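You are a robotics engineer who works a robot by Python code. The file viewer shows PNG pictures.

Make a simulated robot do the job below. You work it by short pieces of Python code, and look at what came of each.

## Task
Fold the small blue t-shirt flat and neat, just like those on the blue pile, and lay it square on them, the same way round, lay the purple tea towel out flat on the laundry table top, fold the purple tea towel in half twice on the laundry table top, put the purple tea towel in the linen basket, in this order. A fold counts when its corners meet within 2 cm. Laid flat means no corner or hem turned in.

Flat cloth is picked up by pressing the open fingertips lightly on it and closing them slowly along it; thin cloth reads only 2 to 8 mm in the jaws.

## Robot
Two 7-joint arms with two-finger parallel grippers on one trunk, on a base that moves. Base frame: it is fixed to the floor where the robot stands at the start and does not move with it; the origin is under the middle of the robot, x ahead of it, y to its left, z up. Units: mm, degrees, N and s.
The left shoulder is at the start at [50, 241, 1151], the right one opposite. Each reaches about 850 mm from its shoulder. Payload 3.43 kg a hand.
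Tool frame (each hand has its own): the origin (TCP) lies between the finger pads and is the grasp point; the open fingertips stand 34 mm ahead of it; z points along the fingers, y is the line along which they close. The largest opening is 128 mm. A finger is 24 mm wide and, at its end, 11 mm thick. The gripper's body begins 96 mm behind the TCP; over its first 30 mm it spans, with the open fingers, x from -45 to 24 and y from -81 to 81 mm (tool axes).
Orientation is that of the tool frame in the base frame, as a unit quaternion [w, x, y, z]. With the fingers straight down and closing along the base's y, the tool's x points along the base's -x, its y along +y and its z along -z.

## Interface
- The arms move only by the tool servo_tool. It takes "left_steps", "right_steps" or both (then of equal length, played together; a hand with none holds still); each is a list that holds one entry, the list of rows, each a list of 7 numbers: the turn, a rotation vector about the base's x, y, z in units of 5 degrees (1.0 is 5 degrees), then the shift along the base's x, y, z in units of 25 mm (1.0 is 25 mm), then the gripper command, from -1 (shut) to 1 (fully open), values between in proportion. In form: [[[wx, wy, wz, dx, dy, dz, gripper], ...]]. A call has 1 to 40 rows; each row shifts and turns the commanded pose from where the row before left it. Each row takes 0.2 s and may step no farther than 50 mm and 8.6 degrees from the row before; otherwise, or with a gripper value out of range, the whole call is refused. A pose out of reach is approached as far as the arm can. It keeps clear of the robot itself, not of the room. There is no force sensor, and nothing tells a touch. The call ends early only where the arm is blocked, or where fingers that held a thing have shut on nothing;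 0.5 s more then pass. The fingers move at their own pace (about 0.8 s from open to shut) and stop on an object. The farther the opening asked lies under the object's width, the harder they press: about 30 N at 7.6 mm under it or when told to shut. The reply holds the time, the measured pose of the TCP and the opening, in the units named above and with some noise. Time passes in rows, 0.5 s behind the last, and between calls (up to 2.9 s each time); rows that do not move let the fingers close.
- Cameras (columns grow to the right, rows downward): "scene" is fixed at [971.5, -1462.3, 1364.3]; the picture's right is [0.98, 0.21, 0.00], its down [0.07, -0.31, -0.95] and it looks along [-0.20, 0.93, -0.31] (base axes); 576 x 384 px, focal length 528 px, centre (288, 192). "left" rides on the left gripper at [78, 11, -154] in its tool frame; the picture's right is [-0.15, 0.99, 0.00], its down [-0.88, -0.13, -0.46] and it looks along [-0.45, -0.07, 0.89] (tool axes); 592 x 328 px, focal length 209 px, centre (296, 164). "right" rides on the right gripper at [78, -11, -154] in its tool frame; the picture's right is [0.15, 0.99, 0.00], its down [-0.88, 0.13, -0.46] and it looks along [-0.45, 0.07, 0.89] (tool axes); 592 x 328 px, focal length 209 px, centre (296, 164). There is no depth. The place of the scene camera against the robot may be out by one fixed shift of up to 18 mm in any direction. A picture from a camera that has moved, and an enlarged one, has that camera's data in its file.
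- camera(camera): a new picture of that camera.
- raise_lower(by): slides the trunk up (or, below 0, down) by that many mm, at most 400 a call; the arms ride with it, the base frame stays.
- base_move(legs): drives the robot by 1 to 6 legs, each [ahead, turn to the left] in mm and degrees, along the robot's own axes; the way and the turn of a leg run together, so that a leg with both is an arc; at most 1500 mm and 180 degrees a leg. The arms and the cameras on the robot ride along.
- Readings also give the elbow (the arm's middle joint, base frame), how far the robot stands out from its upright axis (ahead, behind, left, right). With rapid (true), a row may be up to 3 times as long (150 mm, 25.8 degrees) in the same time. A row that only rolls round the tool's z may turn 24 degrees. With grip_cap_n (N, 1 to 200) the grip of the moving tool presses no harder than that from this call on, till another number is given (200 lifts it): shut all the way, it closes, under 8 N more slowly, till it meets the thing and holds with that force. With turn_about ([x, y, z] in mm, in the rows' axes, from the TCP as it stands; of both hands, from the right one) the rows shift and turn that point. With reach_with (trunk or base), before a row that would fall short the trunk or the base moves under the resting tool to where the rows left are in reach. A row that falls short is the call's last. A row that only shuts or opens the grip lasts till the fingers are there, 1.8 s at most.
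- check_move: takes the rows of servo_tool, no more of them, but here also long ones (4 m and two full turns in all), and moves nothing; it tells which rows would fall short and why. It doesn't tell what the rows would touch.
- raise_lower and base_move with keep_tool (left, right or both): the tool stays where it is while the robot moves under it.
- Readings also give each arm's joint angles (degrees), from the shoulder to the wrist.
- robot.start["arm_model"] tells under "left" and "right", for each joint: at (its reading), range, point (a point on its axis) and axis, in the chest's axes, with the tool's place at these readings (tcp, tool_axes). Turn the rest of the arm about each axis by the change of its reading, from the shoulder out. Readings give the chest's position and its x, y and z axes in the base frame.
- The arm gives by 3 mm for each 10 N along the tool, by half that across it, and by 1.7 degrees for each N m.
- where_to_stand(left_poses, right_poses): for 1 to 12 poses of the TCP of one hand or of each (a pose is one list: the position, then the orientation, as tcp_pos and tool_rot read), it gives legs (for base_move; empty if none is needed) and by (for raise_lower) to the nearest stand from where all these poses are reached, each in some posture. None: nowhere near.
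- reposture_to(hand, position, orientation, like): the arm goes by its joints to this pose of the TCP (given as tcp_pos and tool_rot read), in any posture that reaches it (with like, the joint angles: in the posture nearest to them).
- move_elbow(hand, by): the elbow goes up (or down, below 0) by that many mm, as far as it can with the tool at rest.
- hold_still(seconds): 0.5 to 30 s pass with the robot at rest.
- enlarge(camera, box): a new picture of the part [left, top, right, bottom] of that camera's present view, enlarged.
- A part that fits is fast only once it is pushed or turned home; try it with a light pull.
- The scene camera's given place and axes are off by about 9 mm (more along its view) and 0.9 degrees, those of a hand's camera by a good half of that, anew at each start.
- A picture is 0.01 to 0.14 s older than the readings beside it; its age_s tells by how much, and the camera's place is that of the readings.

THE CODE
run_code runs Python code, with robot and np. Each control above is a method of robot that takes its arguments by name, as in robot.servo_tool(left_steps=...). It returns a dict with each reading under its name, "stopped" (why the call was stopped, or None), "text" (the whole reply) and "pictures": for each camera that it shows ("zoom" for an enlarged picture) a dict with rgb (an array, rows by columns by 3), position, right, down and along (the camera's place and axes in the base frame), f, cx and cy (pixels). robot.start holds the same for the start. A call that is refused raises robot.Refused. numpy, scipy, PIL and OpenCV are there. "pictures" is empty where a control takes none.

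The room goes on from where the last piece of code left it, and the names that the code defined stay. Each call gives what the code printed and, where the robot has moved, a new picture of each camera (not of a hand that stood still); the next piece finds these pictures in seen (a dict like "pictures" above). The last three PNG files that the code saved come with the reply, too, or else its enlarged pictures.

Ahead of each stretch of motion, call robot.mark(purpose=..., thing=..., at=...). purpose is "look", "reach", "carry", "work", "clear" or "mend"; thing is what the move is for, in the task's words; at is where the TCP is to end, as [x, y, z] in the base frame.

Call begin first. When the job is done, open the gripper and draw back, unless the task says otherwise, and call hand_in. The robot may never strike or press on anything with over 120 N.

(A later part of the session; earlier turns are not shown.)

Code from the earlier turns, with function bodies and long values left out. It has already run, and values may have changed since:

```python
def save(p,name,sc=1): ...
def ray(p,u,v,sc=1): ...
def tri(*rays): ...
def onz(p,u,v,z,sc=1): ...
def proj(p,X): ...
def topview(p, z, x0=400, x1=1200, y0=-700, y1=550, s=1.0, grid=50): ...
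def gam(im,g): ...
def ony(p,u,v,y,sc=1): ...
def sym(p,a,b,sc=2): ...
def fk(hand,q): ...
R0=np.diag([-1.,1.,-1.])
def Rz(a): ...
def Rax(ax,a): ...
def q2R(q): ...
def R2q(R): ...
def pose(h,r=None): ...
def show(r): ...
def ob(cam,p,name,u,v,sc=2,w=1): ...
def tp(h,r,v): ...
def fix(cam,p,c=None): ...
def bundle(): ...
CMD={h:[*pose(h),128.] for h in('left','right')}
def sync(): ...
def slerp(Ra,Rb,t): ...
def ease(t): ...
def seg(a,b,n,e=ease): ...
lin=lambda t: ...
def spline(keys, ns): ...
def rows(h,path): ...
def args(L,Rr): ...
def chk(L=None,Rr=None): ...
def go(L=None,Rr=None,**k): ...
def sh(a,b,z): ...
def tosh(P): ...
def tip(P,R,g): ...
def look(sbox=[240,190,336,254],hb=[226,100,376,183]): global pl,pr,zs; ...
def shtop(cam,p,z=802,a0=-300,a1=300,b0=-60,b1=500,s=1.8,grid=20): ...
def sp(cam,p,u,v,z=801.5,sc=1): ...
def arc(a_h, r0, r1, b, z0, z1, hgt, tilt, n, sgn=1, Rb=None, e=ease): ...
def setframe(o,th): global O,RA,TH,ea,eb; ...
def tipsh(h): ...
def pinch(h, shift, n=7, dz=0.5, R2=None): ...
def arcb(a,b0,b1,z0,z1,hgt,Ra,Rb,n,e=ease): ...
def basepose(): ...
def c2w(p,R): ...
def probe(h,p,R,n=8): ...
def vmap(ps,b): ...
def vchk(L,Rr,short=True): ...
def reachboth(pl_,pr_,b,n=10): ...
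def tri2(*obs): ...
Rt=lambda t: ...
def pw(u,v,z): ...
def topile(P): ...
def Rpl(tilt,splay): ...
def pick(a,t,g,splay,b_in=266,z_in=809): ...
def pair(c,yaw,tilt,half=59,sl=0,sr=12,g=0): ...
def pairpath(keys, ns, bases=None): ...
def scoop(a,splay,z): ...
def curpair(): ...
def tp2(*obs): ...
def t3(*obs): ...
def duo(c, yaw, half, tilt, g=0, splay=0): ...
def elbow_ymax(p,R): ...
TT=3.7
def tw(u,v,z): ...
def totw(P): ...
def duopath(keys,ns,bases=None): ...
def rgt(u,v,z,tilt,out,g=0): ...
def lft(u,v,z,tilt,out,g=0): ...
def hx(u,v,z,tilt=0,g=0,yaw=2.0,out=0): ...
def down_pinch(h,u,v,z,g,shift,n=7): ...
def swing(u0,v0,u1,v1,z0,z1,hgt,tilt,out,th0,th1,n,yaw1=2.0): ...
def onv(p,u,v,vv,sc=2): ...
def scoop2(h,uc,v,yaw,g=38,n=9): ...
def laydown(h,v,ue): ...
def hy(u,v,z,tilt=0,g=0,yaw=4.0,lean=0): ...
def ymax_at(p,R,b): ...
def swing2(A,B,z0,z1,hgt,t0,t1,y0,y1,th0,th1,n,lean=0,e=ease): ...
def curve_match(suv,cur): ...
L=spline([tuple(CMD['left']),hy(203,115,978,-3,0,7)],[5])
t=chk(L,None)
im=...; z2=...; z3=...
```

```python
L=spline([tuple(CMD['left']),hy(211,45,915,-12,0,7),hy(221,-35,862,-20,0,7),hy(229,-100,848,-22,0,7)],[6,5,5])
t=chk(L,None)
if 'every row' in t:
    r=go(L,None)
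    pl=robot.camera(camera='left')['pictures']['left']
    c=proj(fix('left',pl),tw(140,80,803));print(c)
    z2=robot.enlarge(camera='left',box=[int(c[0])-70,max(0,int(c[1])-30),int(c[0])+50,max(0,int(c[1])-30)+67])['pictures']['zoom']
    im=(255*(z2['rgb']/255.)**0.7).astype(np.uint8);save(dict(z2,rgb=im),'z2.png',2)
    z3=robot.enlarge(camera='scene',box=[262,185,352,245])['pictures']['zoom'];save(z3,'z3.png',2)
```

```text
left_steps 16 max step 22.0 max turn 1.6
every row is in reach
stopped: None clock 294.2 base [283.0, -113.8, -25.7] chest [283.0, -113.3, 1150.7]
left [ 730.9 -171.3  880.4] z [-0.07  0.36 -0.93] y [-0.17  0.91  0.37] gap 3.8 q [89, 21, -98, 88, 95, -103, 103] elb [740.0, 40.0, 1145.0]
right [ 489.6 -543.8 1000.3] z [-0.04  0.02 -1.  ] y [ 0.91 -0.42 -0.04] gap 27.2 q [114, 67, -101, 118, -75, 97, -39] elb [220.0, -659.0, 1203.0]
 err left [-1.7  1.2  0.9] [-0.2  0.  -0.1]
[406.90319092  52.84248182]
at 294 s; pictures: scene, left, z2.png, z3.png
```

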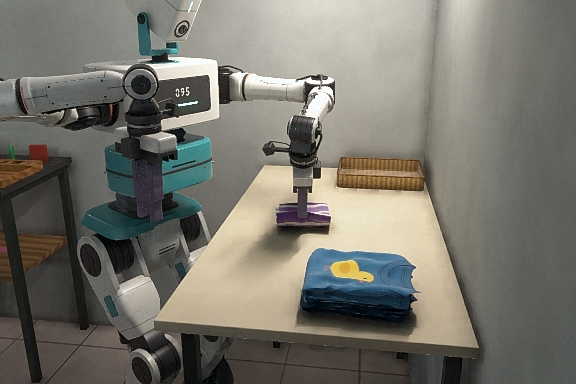

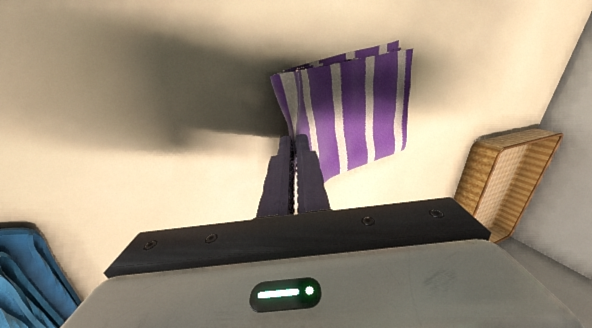

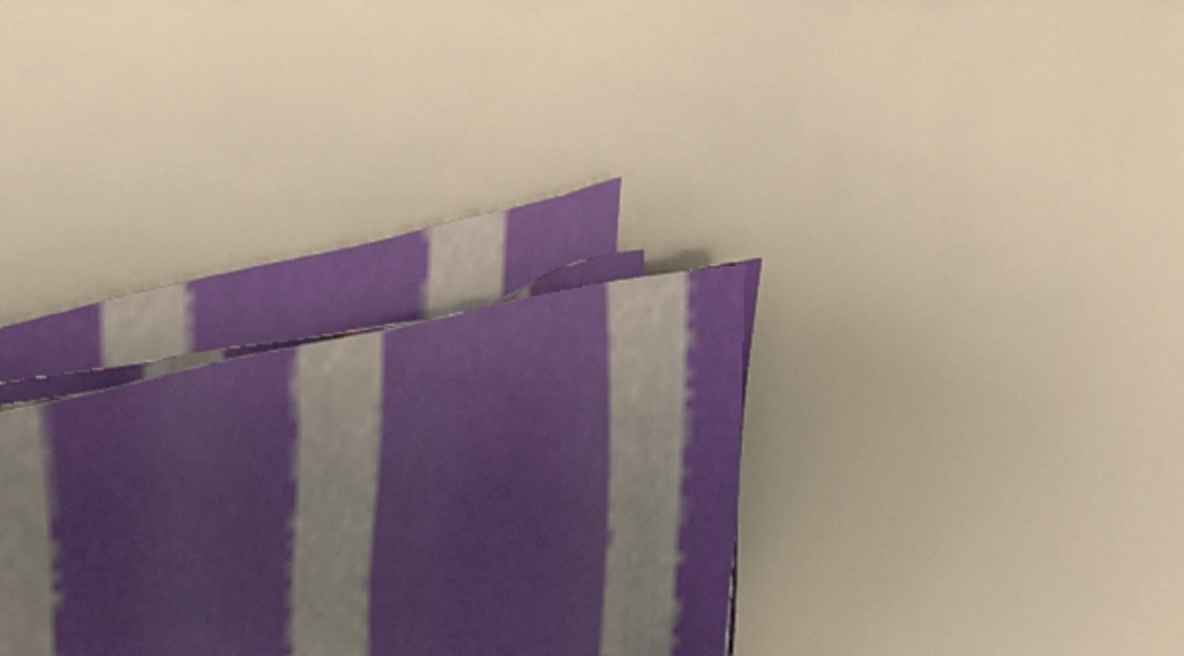

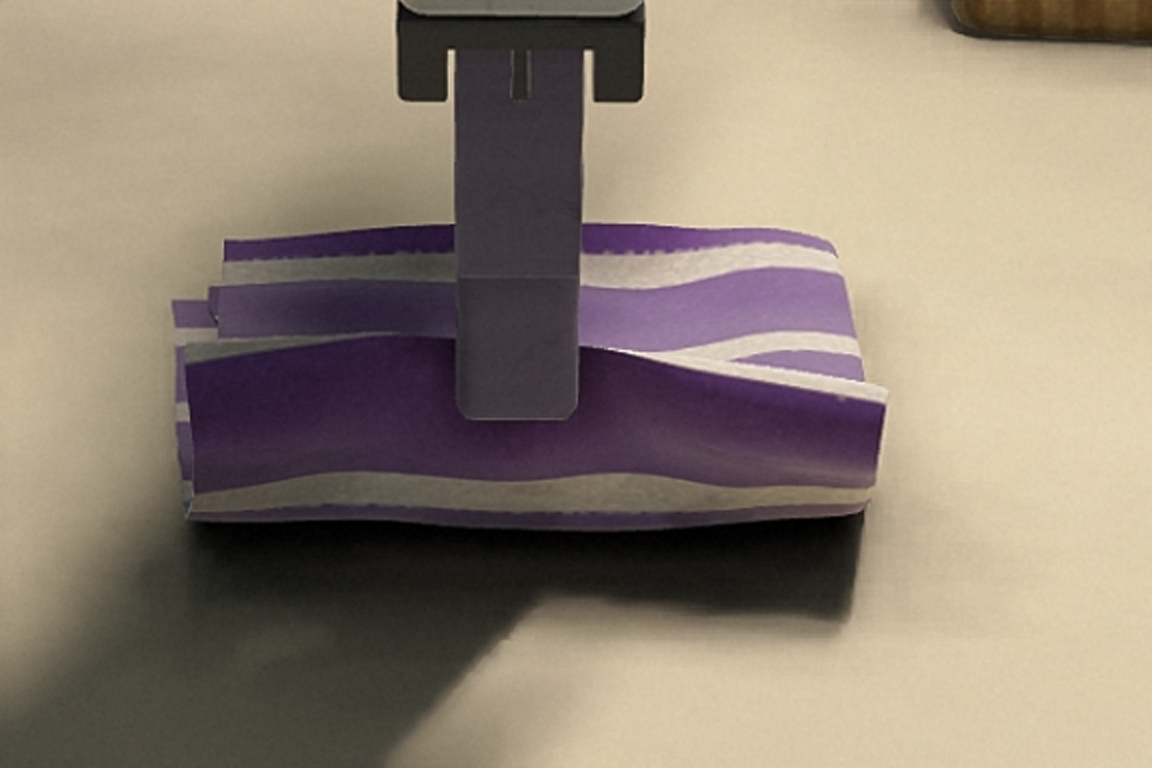

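```python
fl=fix('left',z2);fs=fix('scene',z3)
for n,a,b in[('L1',(173,300),(621,178)),('L2',(210,287),(643,250)),('L4',(225,240),(746,262))]:
    P,e=t3(('scene',z3,*a),('left',z2,*b));print(n,totw(P),e)
print('L3',totw(onz(fl,762,258,805,2)))
print('L1 edge',[totw(onz(fl,*uv,800,2)) for uv in[(430,228),(190,282),(0,327)]],'L4 edge',[totw(onz(fl,*uv,806,2)) for uv in[(607,283),(385,332),(45,402)]],'L2 edge',[totw(onz(fl,*uv,802,2)) for uv in[(225,350),(0,383)]])
print('tips',totw(pose('left')[0]+34*pose('left')[1][:,2]))
z1=robot.enlarge(camera='left',box=[255,45,365,106])['pictures']['zoom']
im=(255*(z1['rgb']/255.)**0.6).astype(np.uint8);save(dict(z1,rgb=im),'z1.png',2)
```

```text
L1 [125.5  66.7 799.5] [0.0, 0.0]
L2 [133.9  69.7 802.1] [0.0, 0.0]
L4 [136.   78.5 810.8] [0.1, 0.1]
L3 [134.9  87.8 805. ]
L1 edge [array([131.6,  36. , 800. ]), array([1.377e+02, 3.000e-01, 8.000e+02]), array([142.5, -26.2, 800. ])] L4 edge [array([138.1,  60.4, 806. ]), array([143.6,  25.6, 806. ]), array([150.7, -23.3, 806. ])] L2 edge [array([145.2,   4.8, 802. ]), array([148.6, -27. , 802. ])]
tips [227.3 -98.8 848.8]
at 294 s; pictures: z1.png
```

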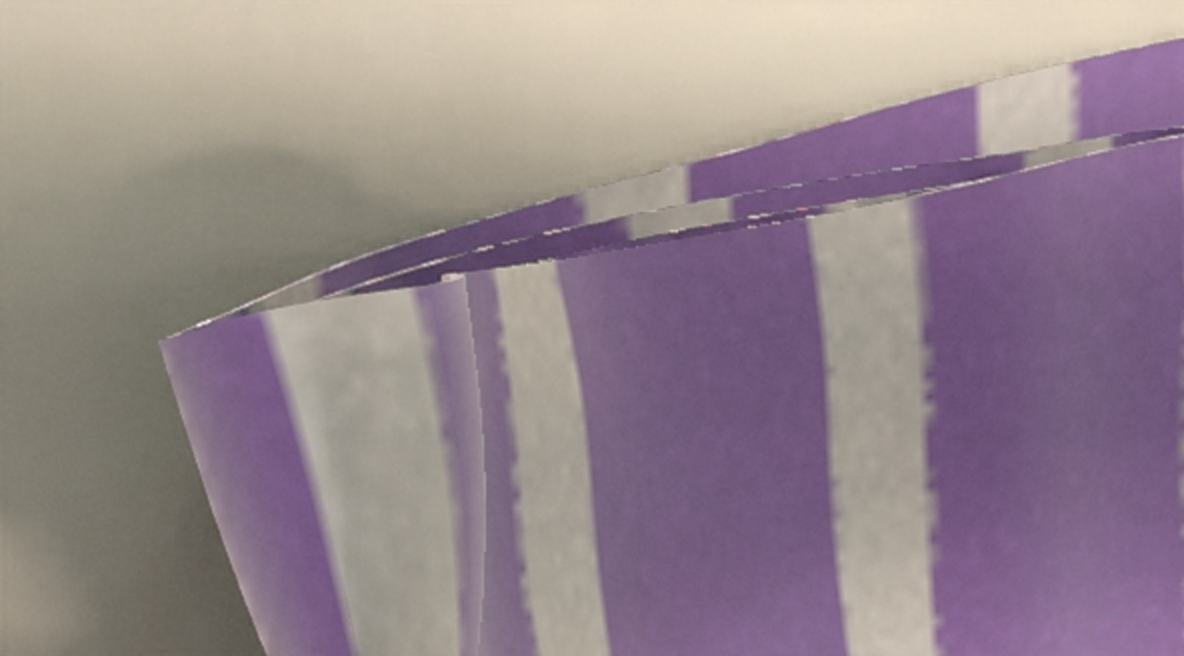

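```python
def hr(u,v,z,lean=0,tilt=0,g=0,yaw=10,psi=-90):
    Y=Rz(TT+yaw);return tip(tw(u,v,z),Rax(Y[:,1],-lean)@Rax(Y[:,0],-tilt)@Y@Rz(psi)@R0,g)
import re
for vc,uc,ll in[(-200,236,-10),(-240,238,-12),(-270,240,-12)]:
  for psi,lean,tl in[(-90,0,0),(-90,8,0),(0,3,0),(0,3,-8),(-90,3,-8)]:
    Lq=spline([tuple(CMD['left']),hy(uc,vc,835,-15,0,7,ll)],[10]);Lq+=[Lq[-1]]*14
    pu,pv=uc-100-7,vc+150
    Rq=[tuple(CMD['right'])]*6+spline([tuple(CMD['right']),hr(pu-30,pv-40,880,lean,tl,0,10,psi),hr(pu,pv,800,lean,tl,0,10,psi)],[14,4])
    print(vc,psi,lean,tl,vchk(Lq,Rq)[:230])
```

```text
-200 -90 0 0 every row is in reach
-200 -90 8 0 every row is in reach
-200 0 3 0 every row is in reach
-200 0 3 -8 every row is in reach
-200 -90 3 -8 every row is in reach
-240 -90 0 0 every row is in reach
-240 -90 8 0 every row is in reach
-240 0 3 0 every row is in reach
-240 0 3 -8 every row is in reach
-240 -90 3 -8 every row is in reach
-270 -90 0 0 right hand : row 21, 22, 23, 24 (row 21: the arm would meet the other arm; short by 10.0 mm and 0.0 degrees; the last pose is in reach with the trunk moved by -50.0 mm)
-270 -90 8 0 right hand : row 24 (row 24: the arm would meet the other arm; short by 25.0 mm and 0.0 degrees; another posture of the arm reaches the last pose)
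-270 0 3 0 right hand : row 22, 23, 24 (row 22: the arm would meet the other arm; short by 15.0 mm and 0.0 degrees; another posture of the arm reaches the last pose)
-270 0 3 -8 every row is in reach
-270 -90 3 -8 every row is in reach
at 294 s; pictures: scene
```

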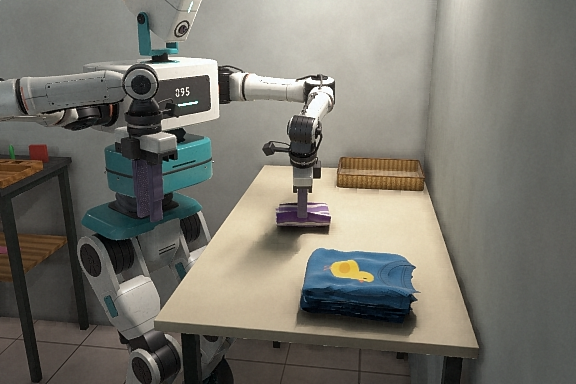

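```python
for vc,uc,ll in[(-100,229,0),(-100,229,-8),(-130,231,-8),(-160,233,-8),(-180,234,-8)]:
  for psi,lean,tl in[(-90,0,0),(0,0,0),(-90,3,-4)]:
    Lq=spline([tuple(CMD['left']),hy(uc,vc,835,-22,0,7,ll),hy(uc+2,vc-20,835,-22,0,7,ll)],[20,4])
    pu,pv=uc-100-7,vc+150
    Rq=[tuple(CMD['right'])]*2+spline([tuple(CMD['right']),hr(pu-30,pv-40,880,lean,tl,0,10,psi),hr(pu,pv,800,lean,tl,0,10,psi)],[18,4])
    print(vc,ll,psi,lean,tl,vchk(Lq,Rq)[:200])
```

```text
-100 0 -90 0 0 right hand : row 19, 20, 21, 22, 23, 24 (row 19: the arm would meet the robot's body; short by 12.0 mm and 1.0 degrees; no clear posture reaches the last pose from here; it does with the tool turned b
-100 0 0 0 0 right hand : row 19, 20, 21, 22, 23, 24 (row 19: the arm would meet the robot's body; short by 7.0 mm and 3.0 degrees; no clear posture reaches the last pose from here; it does with the tool turned by
-100 0 -90 3 -4 right hand : row 20, 21, 22, 23, 24 (row 20: the arm would meet the robot's body; short by 5.0 mm and 1.0 degrees; no clear posture reaches the last pose from here; it does with the tool turned by [13
-100 -8 -90 0 0 right hand : row 19, 20, 21, 22, 23, 24 (row 19: the arm would meet the robot's body; short by 12.0 mm and 1.0 degrees; no clear posture reaches the last pose from here; it does with the tool turned b
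-100 -8 0 0 0 right hand : row 19, 20, 21, 22, 23, 24 (row 19: the arm would meet the robot's body; short by 7.0 mm and 3.0 degrees; no clear posture reaches the last pose from here; it does with the tool turned by
-100 -8 -90 3 -4 right hand : row 20, 21, 22, 23, 24 (row 20: the arm would meet the robot's body; short by 5.0 mm and 1.0 degrees; no clear posture reaches the last pose from here; it does with the tool turned by [13
-130 -8 -90 0 0 right hand : row 21, 22, 23, 24 (row 21: the arm would meet the robot's body; short by 16.0 mm and 0.0 degrees; no clear posture reaches the last pose from here; it does with the tool turned by [15.0,
-130 -8 0 0 0 right hand : row 21, 22, 23, 24 (row 21: the arm would meet the robot's body; short by 10.0 mm and 0.0 degrees; no clear posture reaches the last pose from here; it does with the tool turned by [15.0,
-130 -8 -90 3 -4 right hand : row 23, 24 (row 23: the arm would meet the robot's body; short by 11.0 mm and 0.0 degrees; no clear posture reaches the last pose from here; it does with the tool turned by [15.0, 4.0, 1.
-160 -8 -90 0 0 right hand : row 24 (row 24: the arm would meet the robot's body; short by 26.0 mm and 0.0 degrees; no clear posture reaches the last pose from here; it does with the tool turned by [15.0, 4.0, 0.0] d
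-160 -8 0 0 0 right hand : row 23, 24 (row 23: the arm would meet the robot's body; short by 8.0 mm and 0.0 degrees; no clear posture reaches the last pose from here; it does with the tool turned by [15.0, 4.0, 0.0
-160 -8 -90 3 -4 every row is in reach
-180 -8 -90 0 0 every row is in reach
-180 -8 0 0 0 every row is in reach
-180 -8 -90 3 -4 every row is in reach
at 294 s; pictures: scene
```

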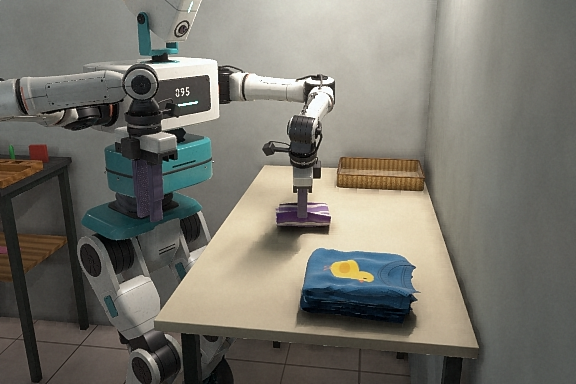

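```python
Lq=spline([tuple(CMD['left']),hy(237,-210,826,-22,0,7,0)],[10]);Lq+=[Lq[-1]]*10
pu,pv=130,-44
Rq=spline([tuple(CMD['right']),hr(60,-230,930,2,-2,10,-5),hr(pu-12,pv-30,880,2,-3,0,10),hr(pu,pv,840,2,-2,0,10)],[8,8,4])
t=chk(Lq,Rq)
t2=vchk(Lq+[Lq[-1]]*4+seg(Lq[-1],hy(238,-232,826,-22,0,7,0),4),Rq+seg(Rq[-1],hr(pu+4,pv+6,799,2,-2,0,10),4)+[hr(pu+4,pv+6,799,2,-2,0,10)]*4);print(t2)
if 'every row' in t and 'every row' in t2:
    robot.mark(purpose='mend',thing='purple tea towel',at=[float(v) for v in hr(pu,pv,799,2,-2,0,10)[0].round()])
    r=go(Lq,Rq)
    zr=robot.enlarge(camera='right',box=[236,90,376,168])['pictures']['zoom']
    im=(255*(zr['rgb']/255.)**0.8).astype(np.uint8);save(dict(zr,rgb=im),'z1.png',2)
    pl=robot.camera(camera='left')['pictures']['left']
    c=proj(fix('left',pl),tw(140,-30,803));print(c)
    z2=robot.enlarge(camera='left',box=[int(c[0])-70,max(0,int(c[1])-30),int(c[0])+50,max(0,int(c[1])-30)+67])['pictures']['zoom']
    im=(255*(z2['rgb']/255.)**0.7).astype(np.uint8);save(dict(z2,rgb=im),'z2.png',2)
    z3=robot.enlarge(camera='scene',box=[255,195,345,255])['pictures']['zoom'];save(z3,'z3.png',2)
```

```text
left_steps 20 max step 11.2 max turn 0.0
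right_steps 20 max step 37.0 max turn 3.0
every row is in reach
every row is in reach
stopped: None clock 299.2 base [283.1, -113.8, -25.7] chest [283.0, -113.5, 1150.0]
left [ 745.9 -280.5  858.5] z [-0.07  0.36 -0.93] y [-0.17  0.91  0.37] gap 3.8 q [86, -2, -98, 54, 92, -103, 92] elb [698.0, -76.0, 1124.0]
right [ 625.7 -111.7  874.3] z [ 0.03  0.04 -1.  ] y [0.97 0.24 0.04] gap 0.0 q [96, -13, -102, 90, -84, 74, -27] elb [530.0, -400.0, 1179.0]
 err left [-1.8  1.3  1. ] [-0.2  0.  -0.1]
 err right [-1.3  0.3  0.3] [-0.1 -0.1  0.1]
[423.40502766  44.02121902]
at 299 s; pictures: scene, right, left, z1.png, z2.png, z3.png
```

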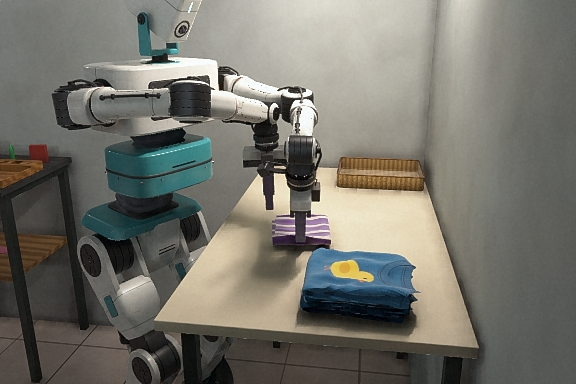

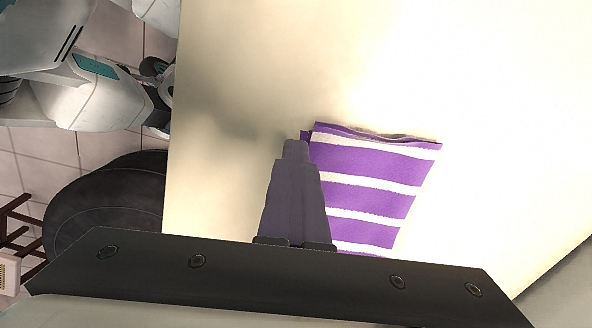

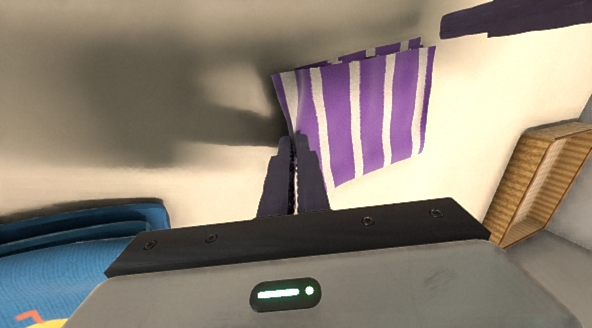

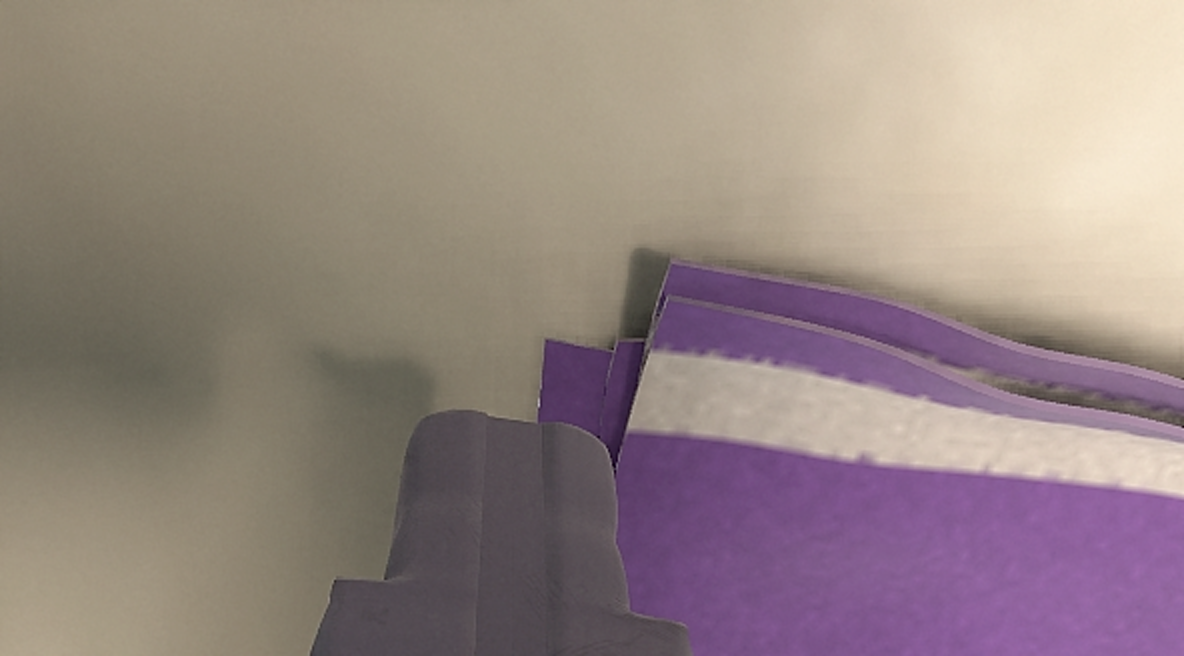

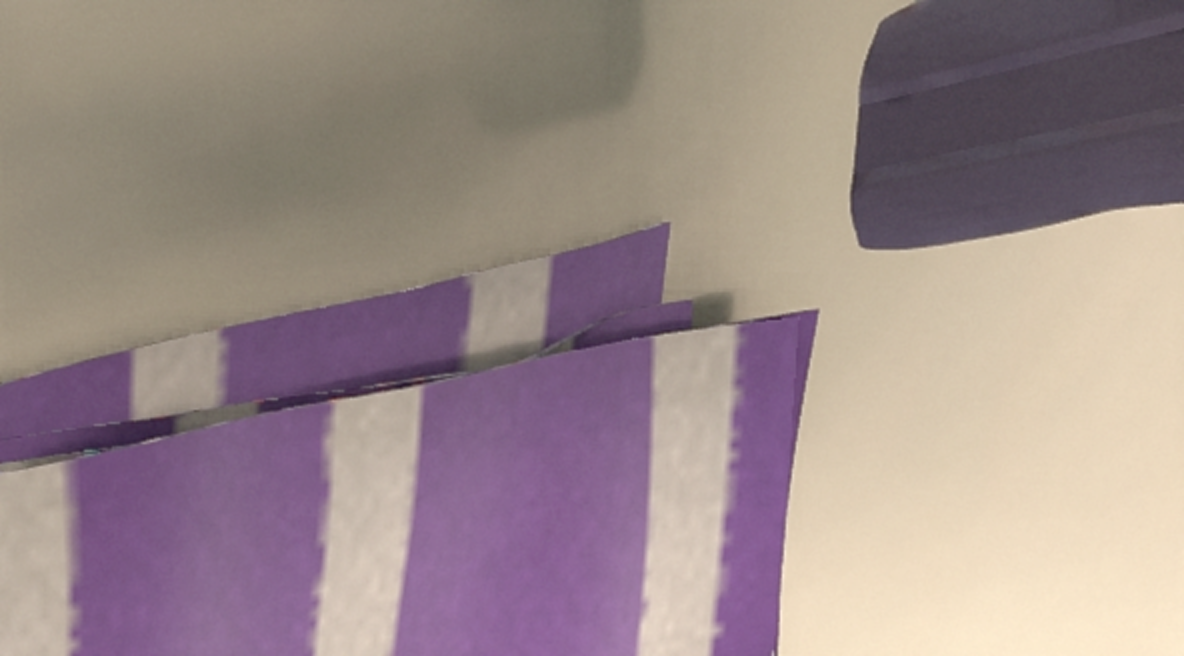

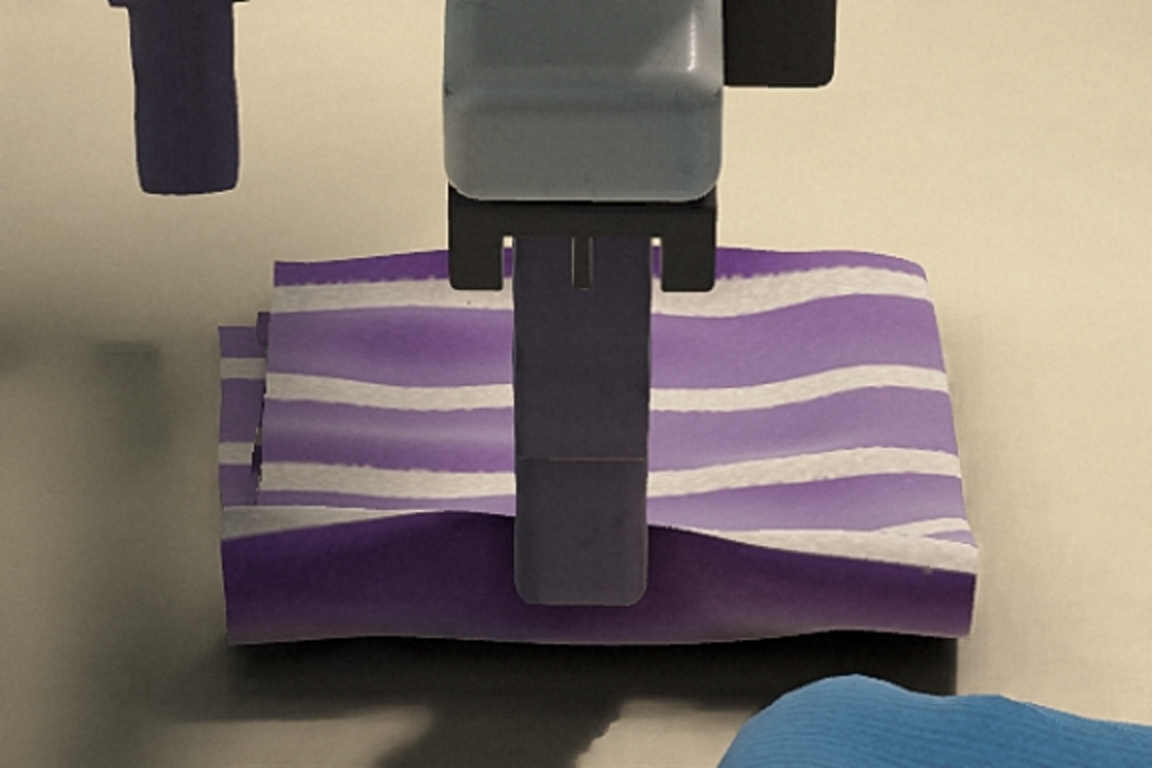

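```python
for n,a,b in[('L1',(546,339),(670,222)),('L2',(617,339),(692,299)),('L3',(671,259),(818,309)),('L4',(667,296),(800,316))]:
    P,e=t3(('right',zr,*a),('left',z2,*b));print(n,totw(P),e)
fl=fix('left',z2);fr=fix('right',zr)
print('L1 by right',totw(onz(fr,546,339,799.8,2)),totw(onz(fr,538,415,799.8,2)),'by left',[totw(onz(fl,*uv,799.8,2)) for uv in[(670,222),(552,255),(470,275),(225,328)]])
print('L2 edge',[totw(onz(fl,*uv,803,2)) for uv in[(692,299),(610,317),(540,355)]],'L4 edge',[totw(onz(fl,*uv,808,2)) for uv in[(738,324),(653,338),(540,356)]])
print('right tips',totw(pose('right')[0]+34*pose('right')[1][:,2]),'left tips',totw(pose('left')[0]+34*pose('left')[1][:,2]))
# where the right fingertips show in the left camera
p,R=pose('right');print([(2*proj(fl,p+34*R[:,2]+R[:,0]*a+R[:,1]*b)).round() for a in(-12,12) for b in(-11,11)])
```

```text
L1 [131.7 -34.6 801.4] [0.6, 0.6]
L2 [140.1 -31.2 803.7] [0.6, 0.6]
L3 [141.6 -18.  810.6] [0.6, 0.6]
L4 [142.6 -22.1 811.7] [0.5, 0.5]
L1 by right [131.4 -35.1 799.8] [133.8 -45.2 799.8] by left [array([132.1, -32.5, 799.8]), array([135.9, -50.9, 799.8]), array([138.2, -63.3, 799.8]), array([144. , -98.6, 799.8])]
L2 edge [array([140.5, -30.1, 803. ]), array([142.6, -43.2, 803. ]), array([146.8, -53.5, 803. ])] L4 edge [array([143.6, -27.5, 808. ]), array([145.2, -41.3, 808. ]), array([147.2, -58.9, 808. ])]
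right tips [128.7 -43.7 840.3] left tips [ 235.3 -208.7  826.9]
[array([868.,  17.]), array([847., 268.]), array([1047.,  -21.]), array([1018.,  226.])]
at 299 s; pictures: none, as the robot has not moved
```

```python
Rq=spline([tuple(CMD['right']),hr(132.6,-47.3,812,0,-2,0,12),hr(132.8,-47.3,798,0,-1,0,12)],[3,3]);Rq.append(Rq[-1])
t=chk(None,Rq)
def snap():
    global zr,z2,z3
    zr=robot.enlarge(camera='right',box=[246,100,366,167])['pictures']['zoom']
    save(dict(zr,rgb=(255*(zr['rgb']/255.)**0.8).astype(np.uint8)),'z1.png',2)
    z2=robot.enlarge(camera='left',box=[270,14,470,125])['pictures']['zoom']
    save(dict(z2,rgb=(255*(z2['rgb']/255.)**0.7).astype(np.uint8)),'z2.png',2)
    z3=robot.enlarge(camera='scene',box=[255,198,345,258])['pictures']['zoom'];save(z3,'z3.png',2)
if 'every row' in t:
    r=go(None,Rq)
    print('right tips',totw(pose('right')[0]+34*pose('right')[1][:,2]))
    Lq=seg(tuple(CMD['left']),hy(235,-220,826,-22,0,7,0),5)
    r=go(Lq,None)
    snap()
```

```text
right_steps 7 max step 11.3 max turn 0.9
every row is in reach
stopped: None clock 300.7 base [283.0, -113.8, -25.7] chest [282.5, -113.5, 1150.2]
left [ 745.6 -280.6  858.9] z [-0.07  0.36 -0.93] y [-0.17  0.91  0.37] gap 3.8 q [86, -2, -98, 54, 92, -103, 92] elb [698.0, -77.0, 1124.0]
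right [ 630.3 -113.3  835.3] z [-0.    0.02 -1.  ] y [0.96 0.27 0.  ] gap 0.0 q [92, -15, -106, 85, -86, 73, -32] elb [533.0, -389.0, 1155.0]
 err right [-0.7  0.9  3.3] [ 0.1 -0.  -0. ]
right tips [132.2 -46.3 801.3]
stopped: None clock 302.9 base [283.1, -113.8, -25.7] chest [282.6, -113.6, 1150.9]
left [ 744.7 -290.9  858.1] z [-0.07  0.36 -0.93] y [-0.17  0.91  0.37] gap 4.0 q [89, -5, -106, 50, 100, -99, 90] elb [689.0, -92.0, 1140.0]
right [ 630.4 -113.1  835.3] z [-0.    0.02 -1.  ] y [0.96 0.27 0.  ] gap 0.0 q [92, -16, -106, 85, -86, 72, -32] elb [533.0, -388.0, 1156.0]
 err left [-1.7  1.   0.6] [-0.2  0.  -0.1]
at 303 s; pictures: scene, right, left, z1.png, z2.png, z3.png
```

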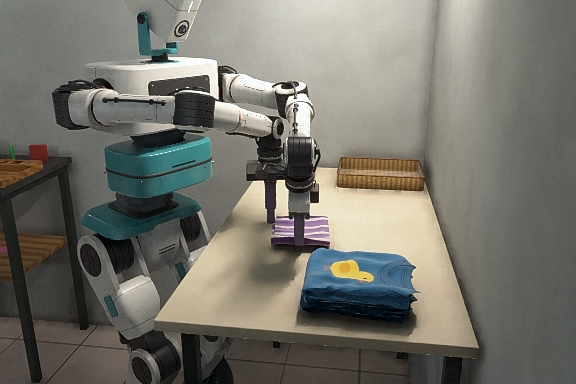

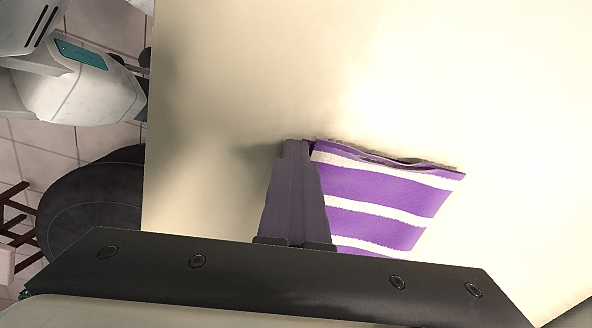

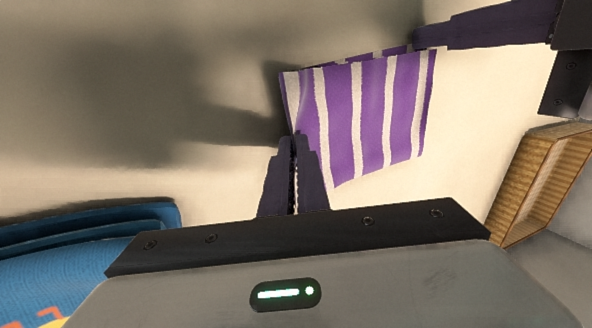

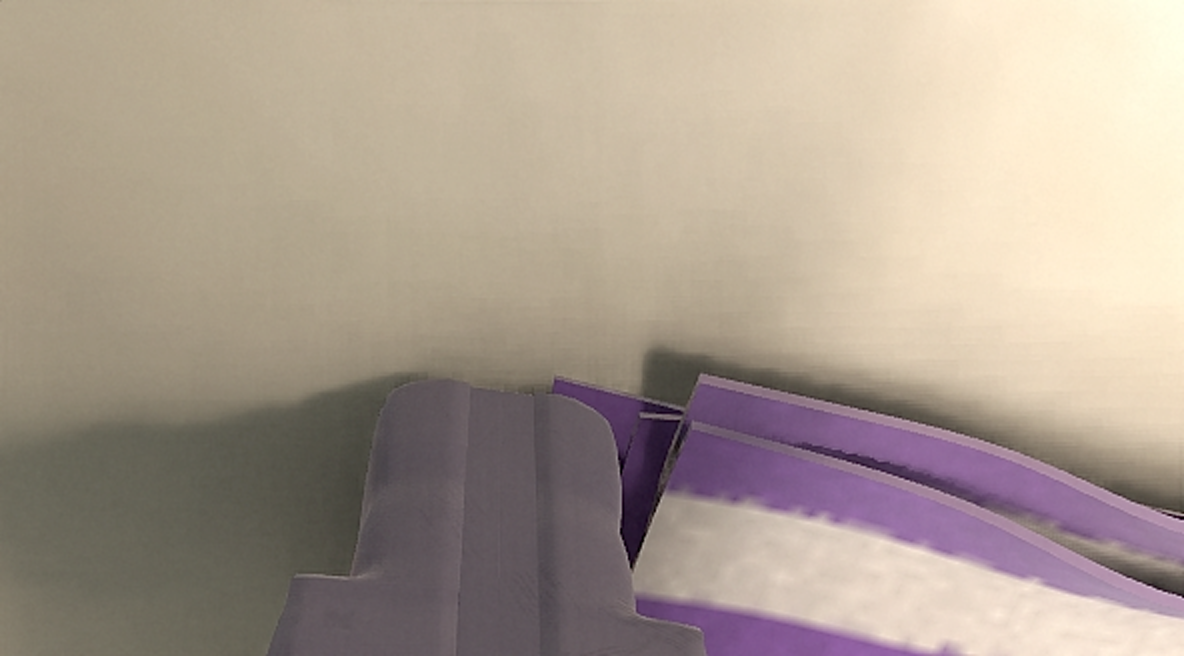

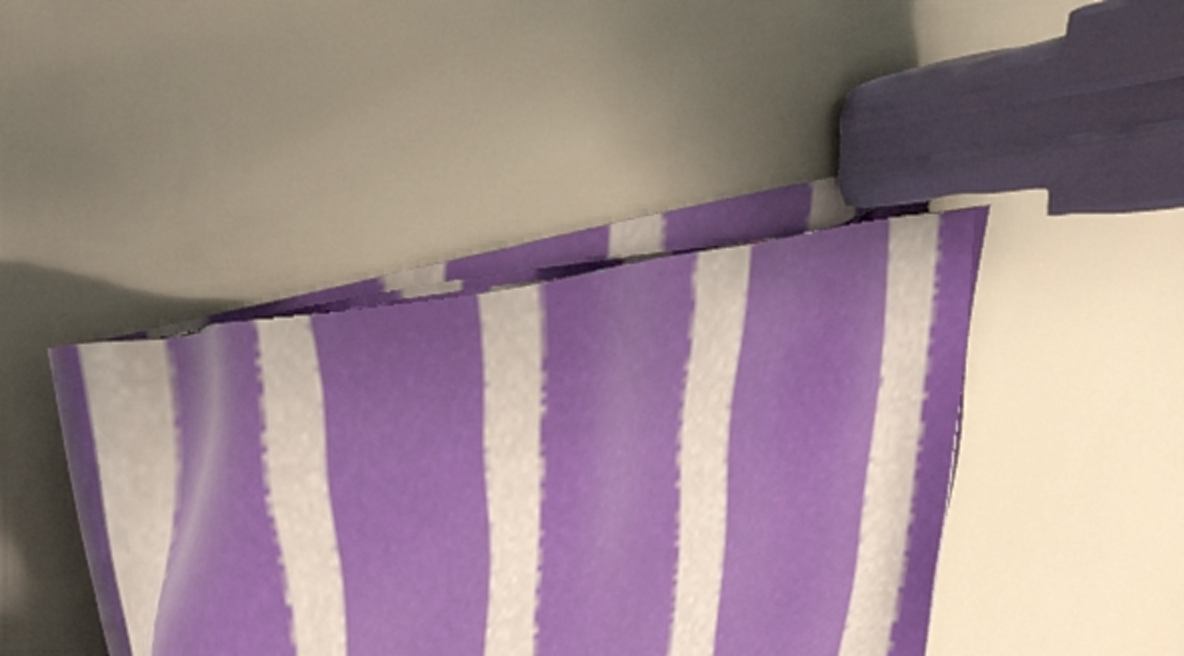

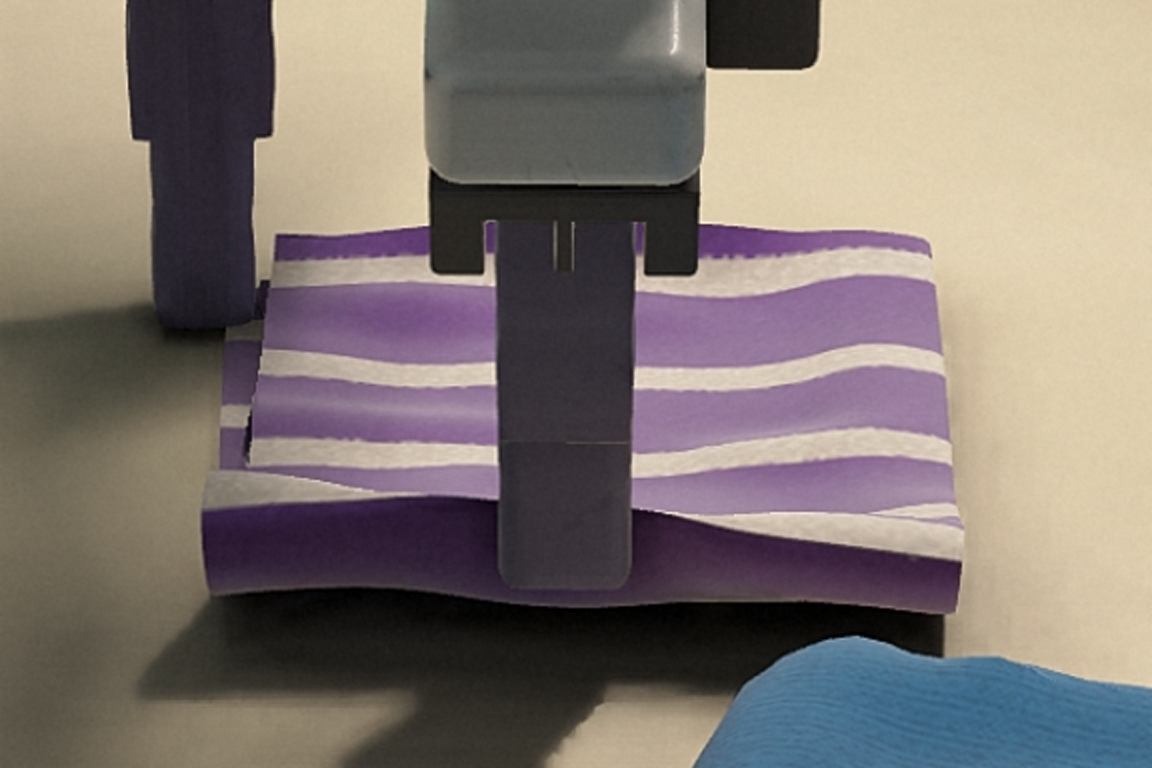

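```python
fr=fix('right',zr)
print('L1',totw(onz(fr,555,377,800.5,2)),'L2',totw(onz(fr,640,412,803.7,2)),'L3',totw(onz(fr,701,374,810.6,2)),'L4',totw(onz(fr,693,421,811.7,2)))
for n,a,b in[('L3',(701,374),(990,205)),('L4',(693,421),(973,209))]:
    P,e=t3(('right',zr,*a),('left',z2,*b));print(n,totw(P),e)
print('L4 scene',totw(t3(('right',zr,693,421),('scene',z3,276,234))[0]),'L2 scene',totw(t3(('right',zr,640,412),('scene',z3,261,281))[0]))
```

```text
L1 [132.8 -33.7 800.5] L2 [141.  -33.2 803.7] L3 [143.3 -25.8 810.6] L4 [144.1 -29.8 811.7]
L3 [143.4 -25.6 811. ] [0.2, 0.2]
L4 [144.4 -30.  810.8] [0.0, 0.0]
L4 scene [144.6 -29.6 811.9] L2 scene [141.7 -33.6 802.1]
at 303 s; pictures: none, as the robot has not moved
```

```python
Lq=seg(tuple(CMD['left']),hy(238,-225.5,825,-22,0,7,0),3)
r=go(Lq,None)
snap()
```

```text
stopped: None clock 303.9 base [283.0, -113.8, -25.7] chest [282.6, -113.5, 1153.0]
left [ 748.1 -295.7  857.3] z [-0.07  0.37 -0.93] y [-0.17  0.91  0.37] gap 4.0 q [91, -8, -113, 46, 106, -96, 88] elb [681.0, -103.0, 1151.0]
right [ 630.5 -113.   835.3] z [ 0.    0.02 -1.  ] y [0.96 0.27 0.01] gap 0.0 q [92, -16, -107, 85, -86, 72, -32] elb [533.0, -388.0, 1157.0]
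 err left [-1.6  1.5  0.8] [-0.1  0.  -0.1]
at 304 s; pictures: scene, left, z1.png, z2.png, z3.png
```

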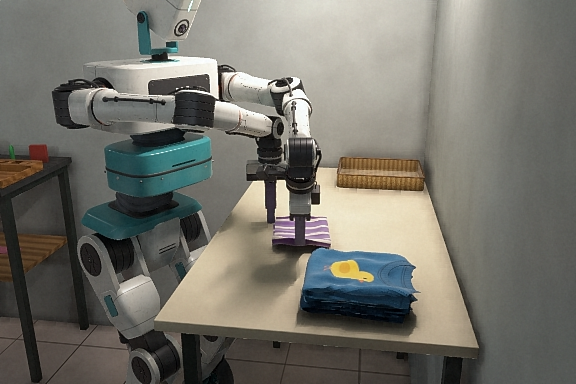

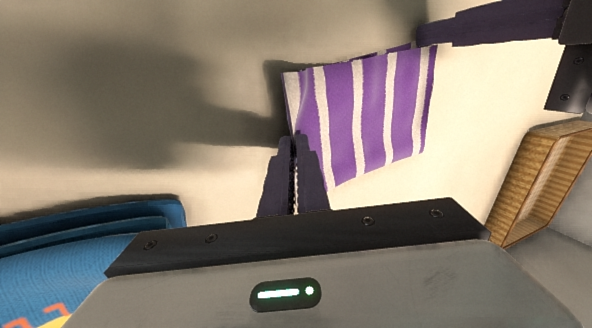

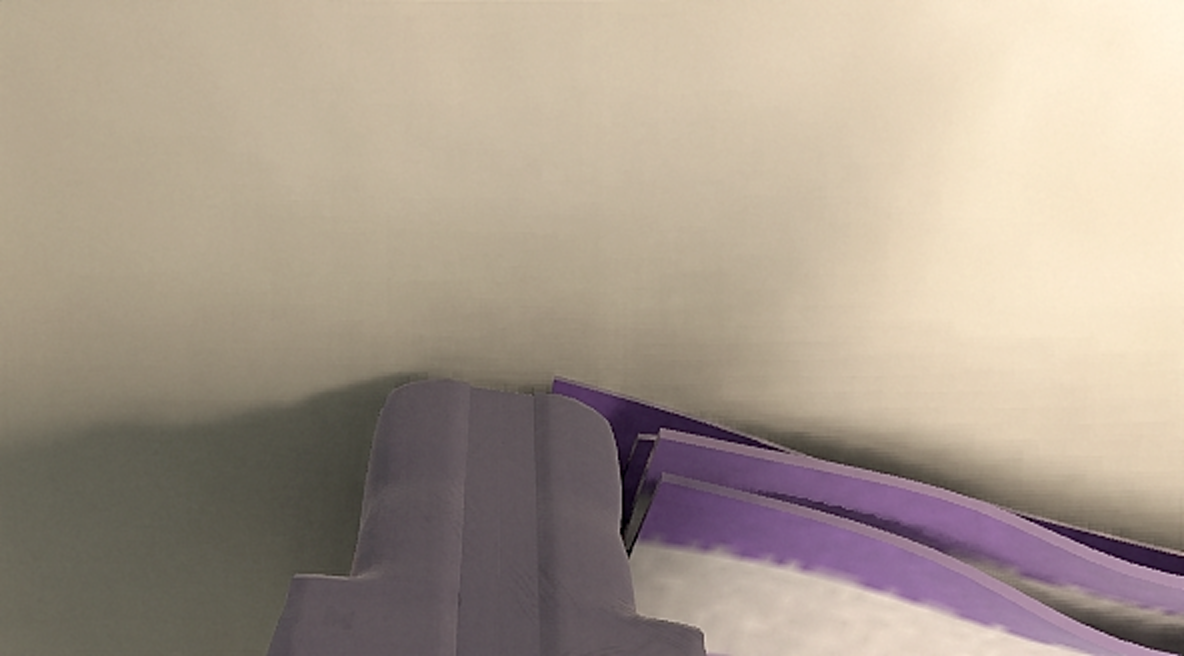

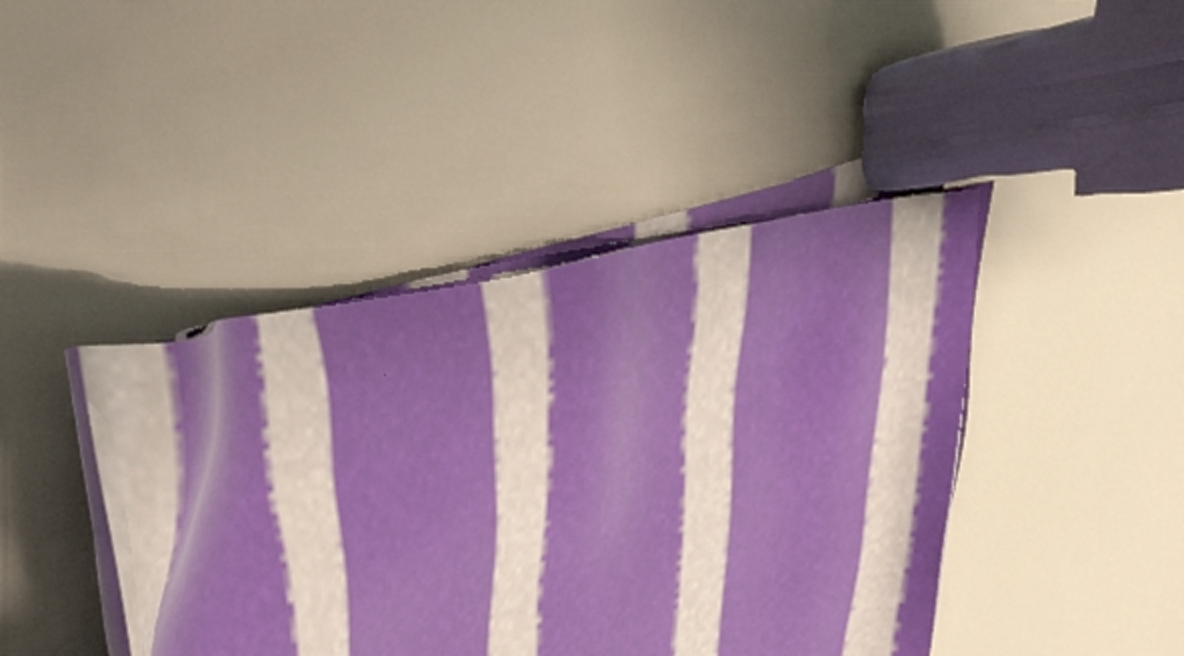

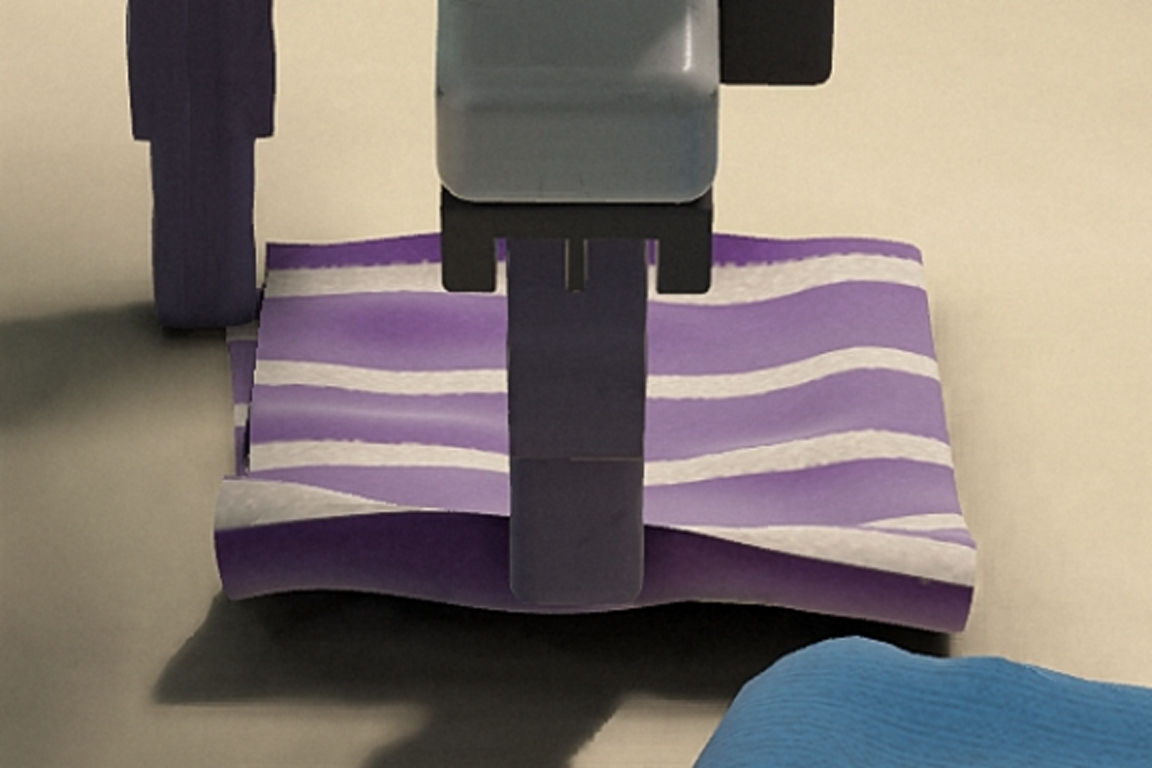

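```python
robot.mark(purpose='clear',thing='purple tea towel',at=[float(v) for v in hy(238,-226,865,-10,26,7,0)[0].round()])
Lq=spline([tuple(CMD['left']),hy(237,-227,812,-22,0,7),hy(237,-227,813,-22,0,7),hy(237.5,-231,815,-22,24,7),hy(237.5,-231,816,-22,26,7),hy(238,-228,872,-12,26,7)],[3,1,2,2,5])
c=tuple(CMD['right'])
Rq=[c]*3+spline([c,hr(129,-46,815,0,-1,0,12),hr(122,-46,858,2,-2,0,12)],[3,4]);Rq+=[Rq[-1]]*3
t=chk(Lq,Rq)
if 'every row' in t:
    r=go(Lq,Rq)
    zr=robot.enlarge(camera='right',box=[270,90,450,190])['pictures']['zoom']
    save(dict(zr,rgb=(255*(zr['rgb']/255.)**0.9).astype(np.uint8)),'z1.png',2)
    z2=robot.enlarge(camera='left',box=[260,30,460,141])['pictures']['zoom']
    save(dict(z2,rgb=(255*(z2['rgb']/255.)**0.7).astype(np.uint8)),'z2.png',2)
    z3=robot.enlarge(camera='scene',box=[255,198,345,258])['pictures']['zoom'];save(z3,'z3.png',2)
```

```text
left_steps 13 max step 18.5 max turn 2.0
right_steps 13 max step 13.2 max turn 0.6
every row is in reach
stopped: None clock 307.6 base [283.1, -113.8, -25.7] chest [283.1, -113.5, 1150.3]
left [ 748.1 -301.7  848.1] z [-0.07  0.37 -0.93] y [-0.17  0.91  0.37] gap 26.8 q [99, -17, -142, 43, 136, -86, 80] elb [652.0, -135.0, 1183.0]
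right [ 623.5 -112.7  861.6] z [ 0.01  0.03 -1.  ] y [0.96 0.27 0.02] gap 0.0 q [95, -14, -104, 89, -84, 73, -30] elb [531.0, -396.0, 1173.0]
 err left [ -0.7  -7.6 -57.2] [ 9.7  2.  -0.1]
 err right [  4.3   1.8 -30.4] [-0.8  0.8 -0. ]
at 308 s; pictures: scene, right, left, z1.png, z2.png, z3.png
```

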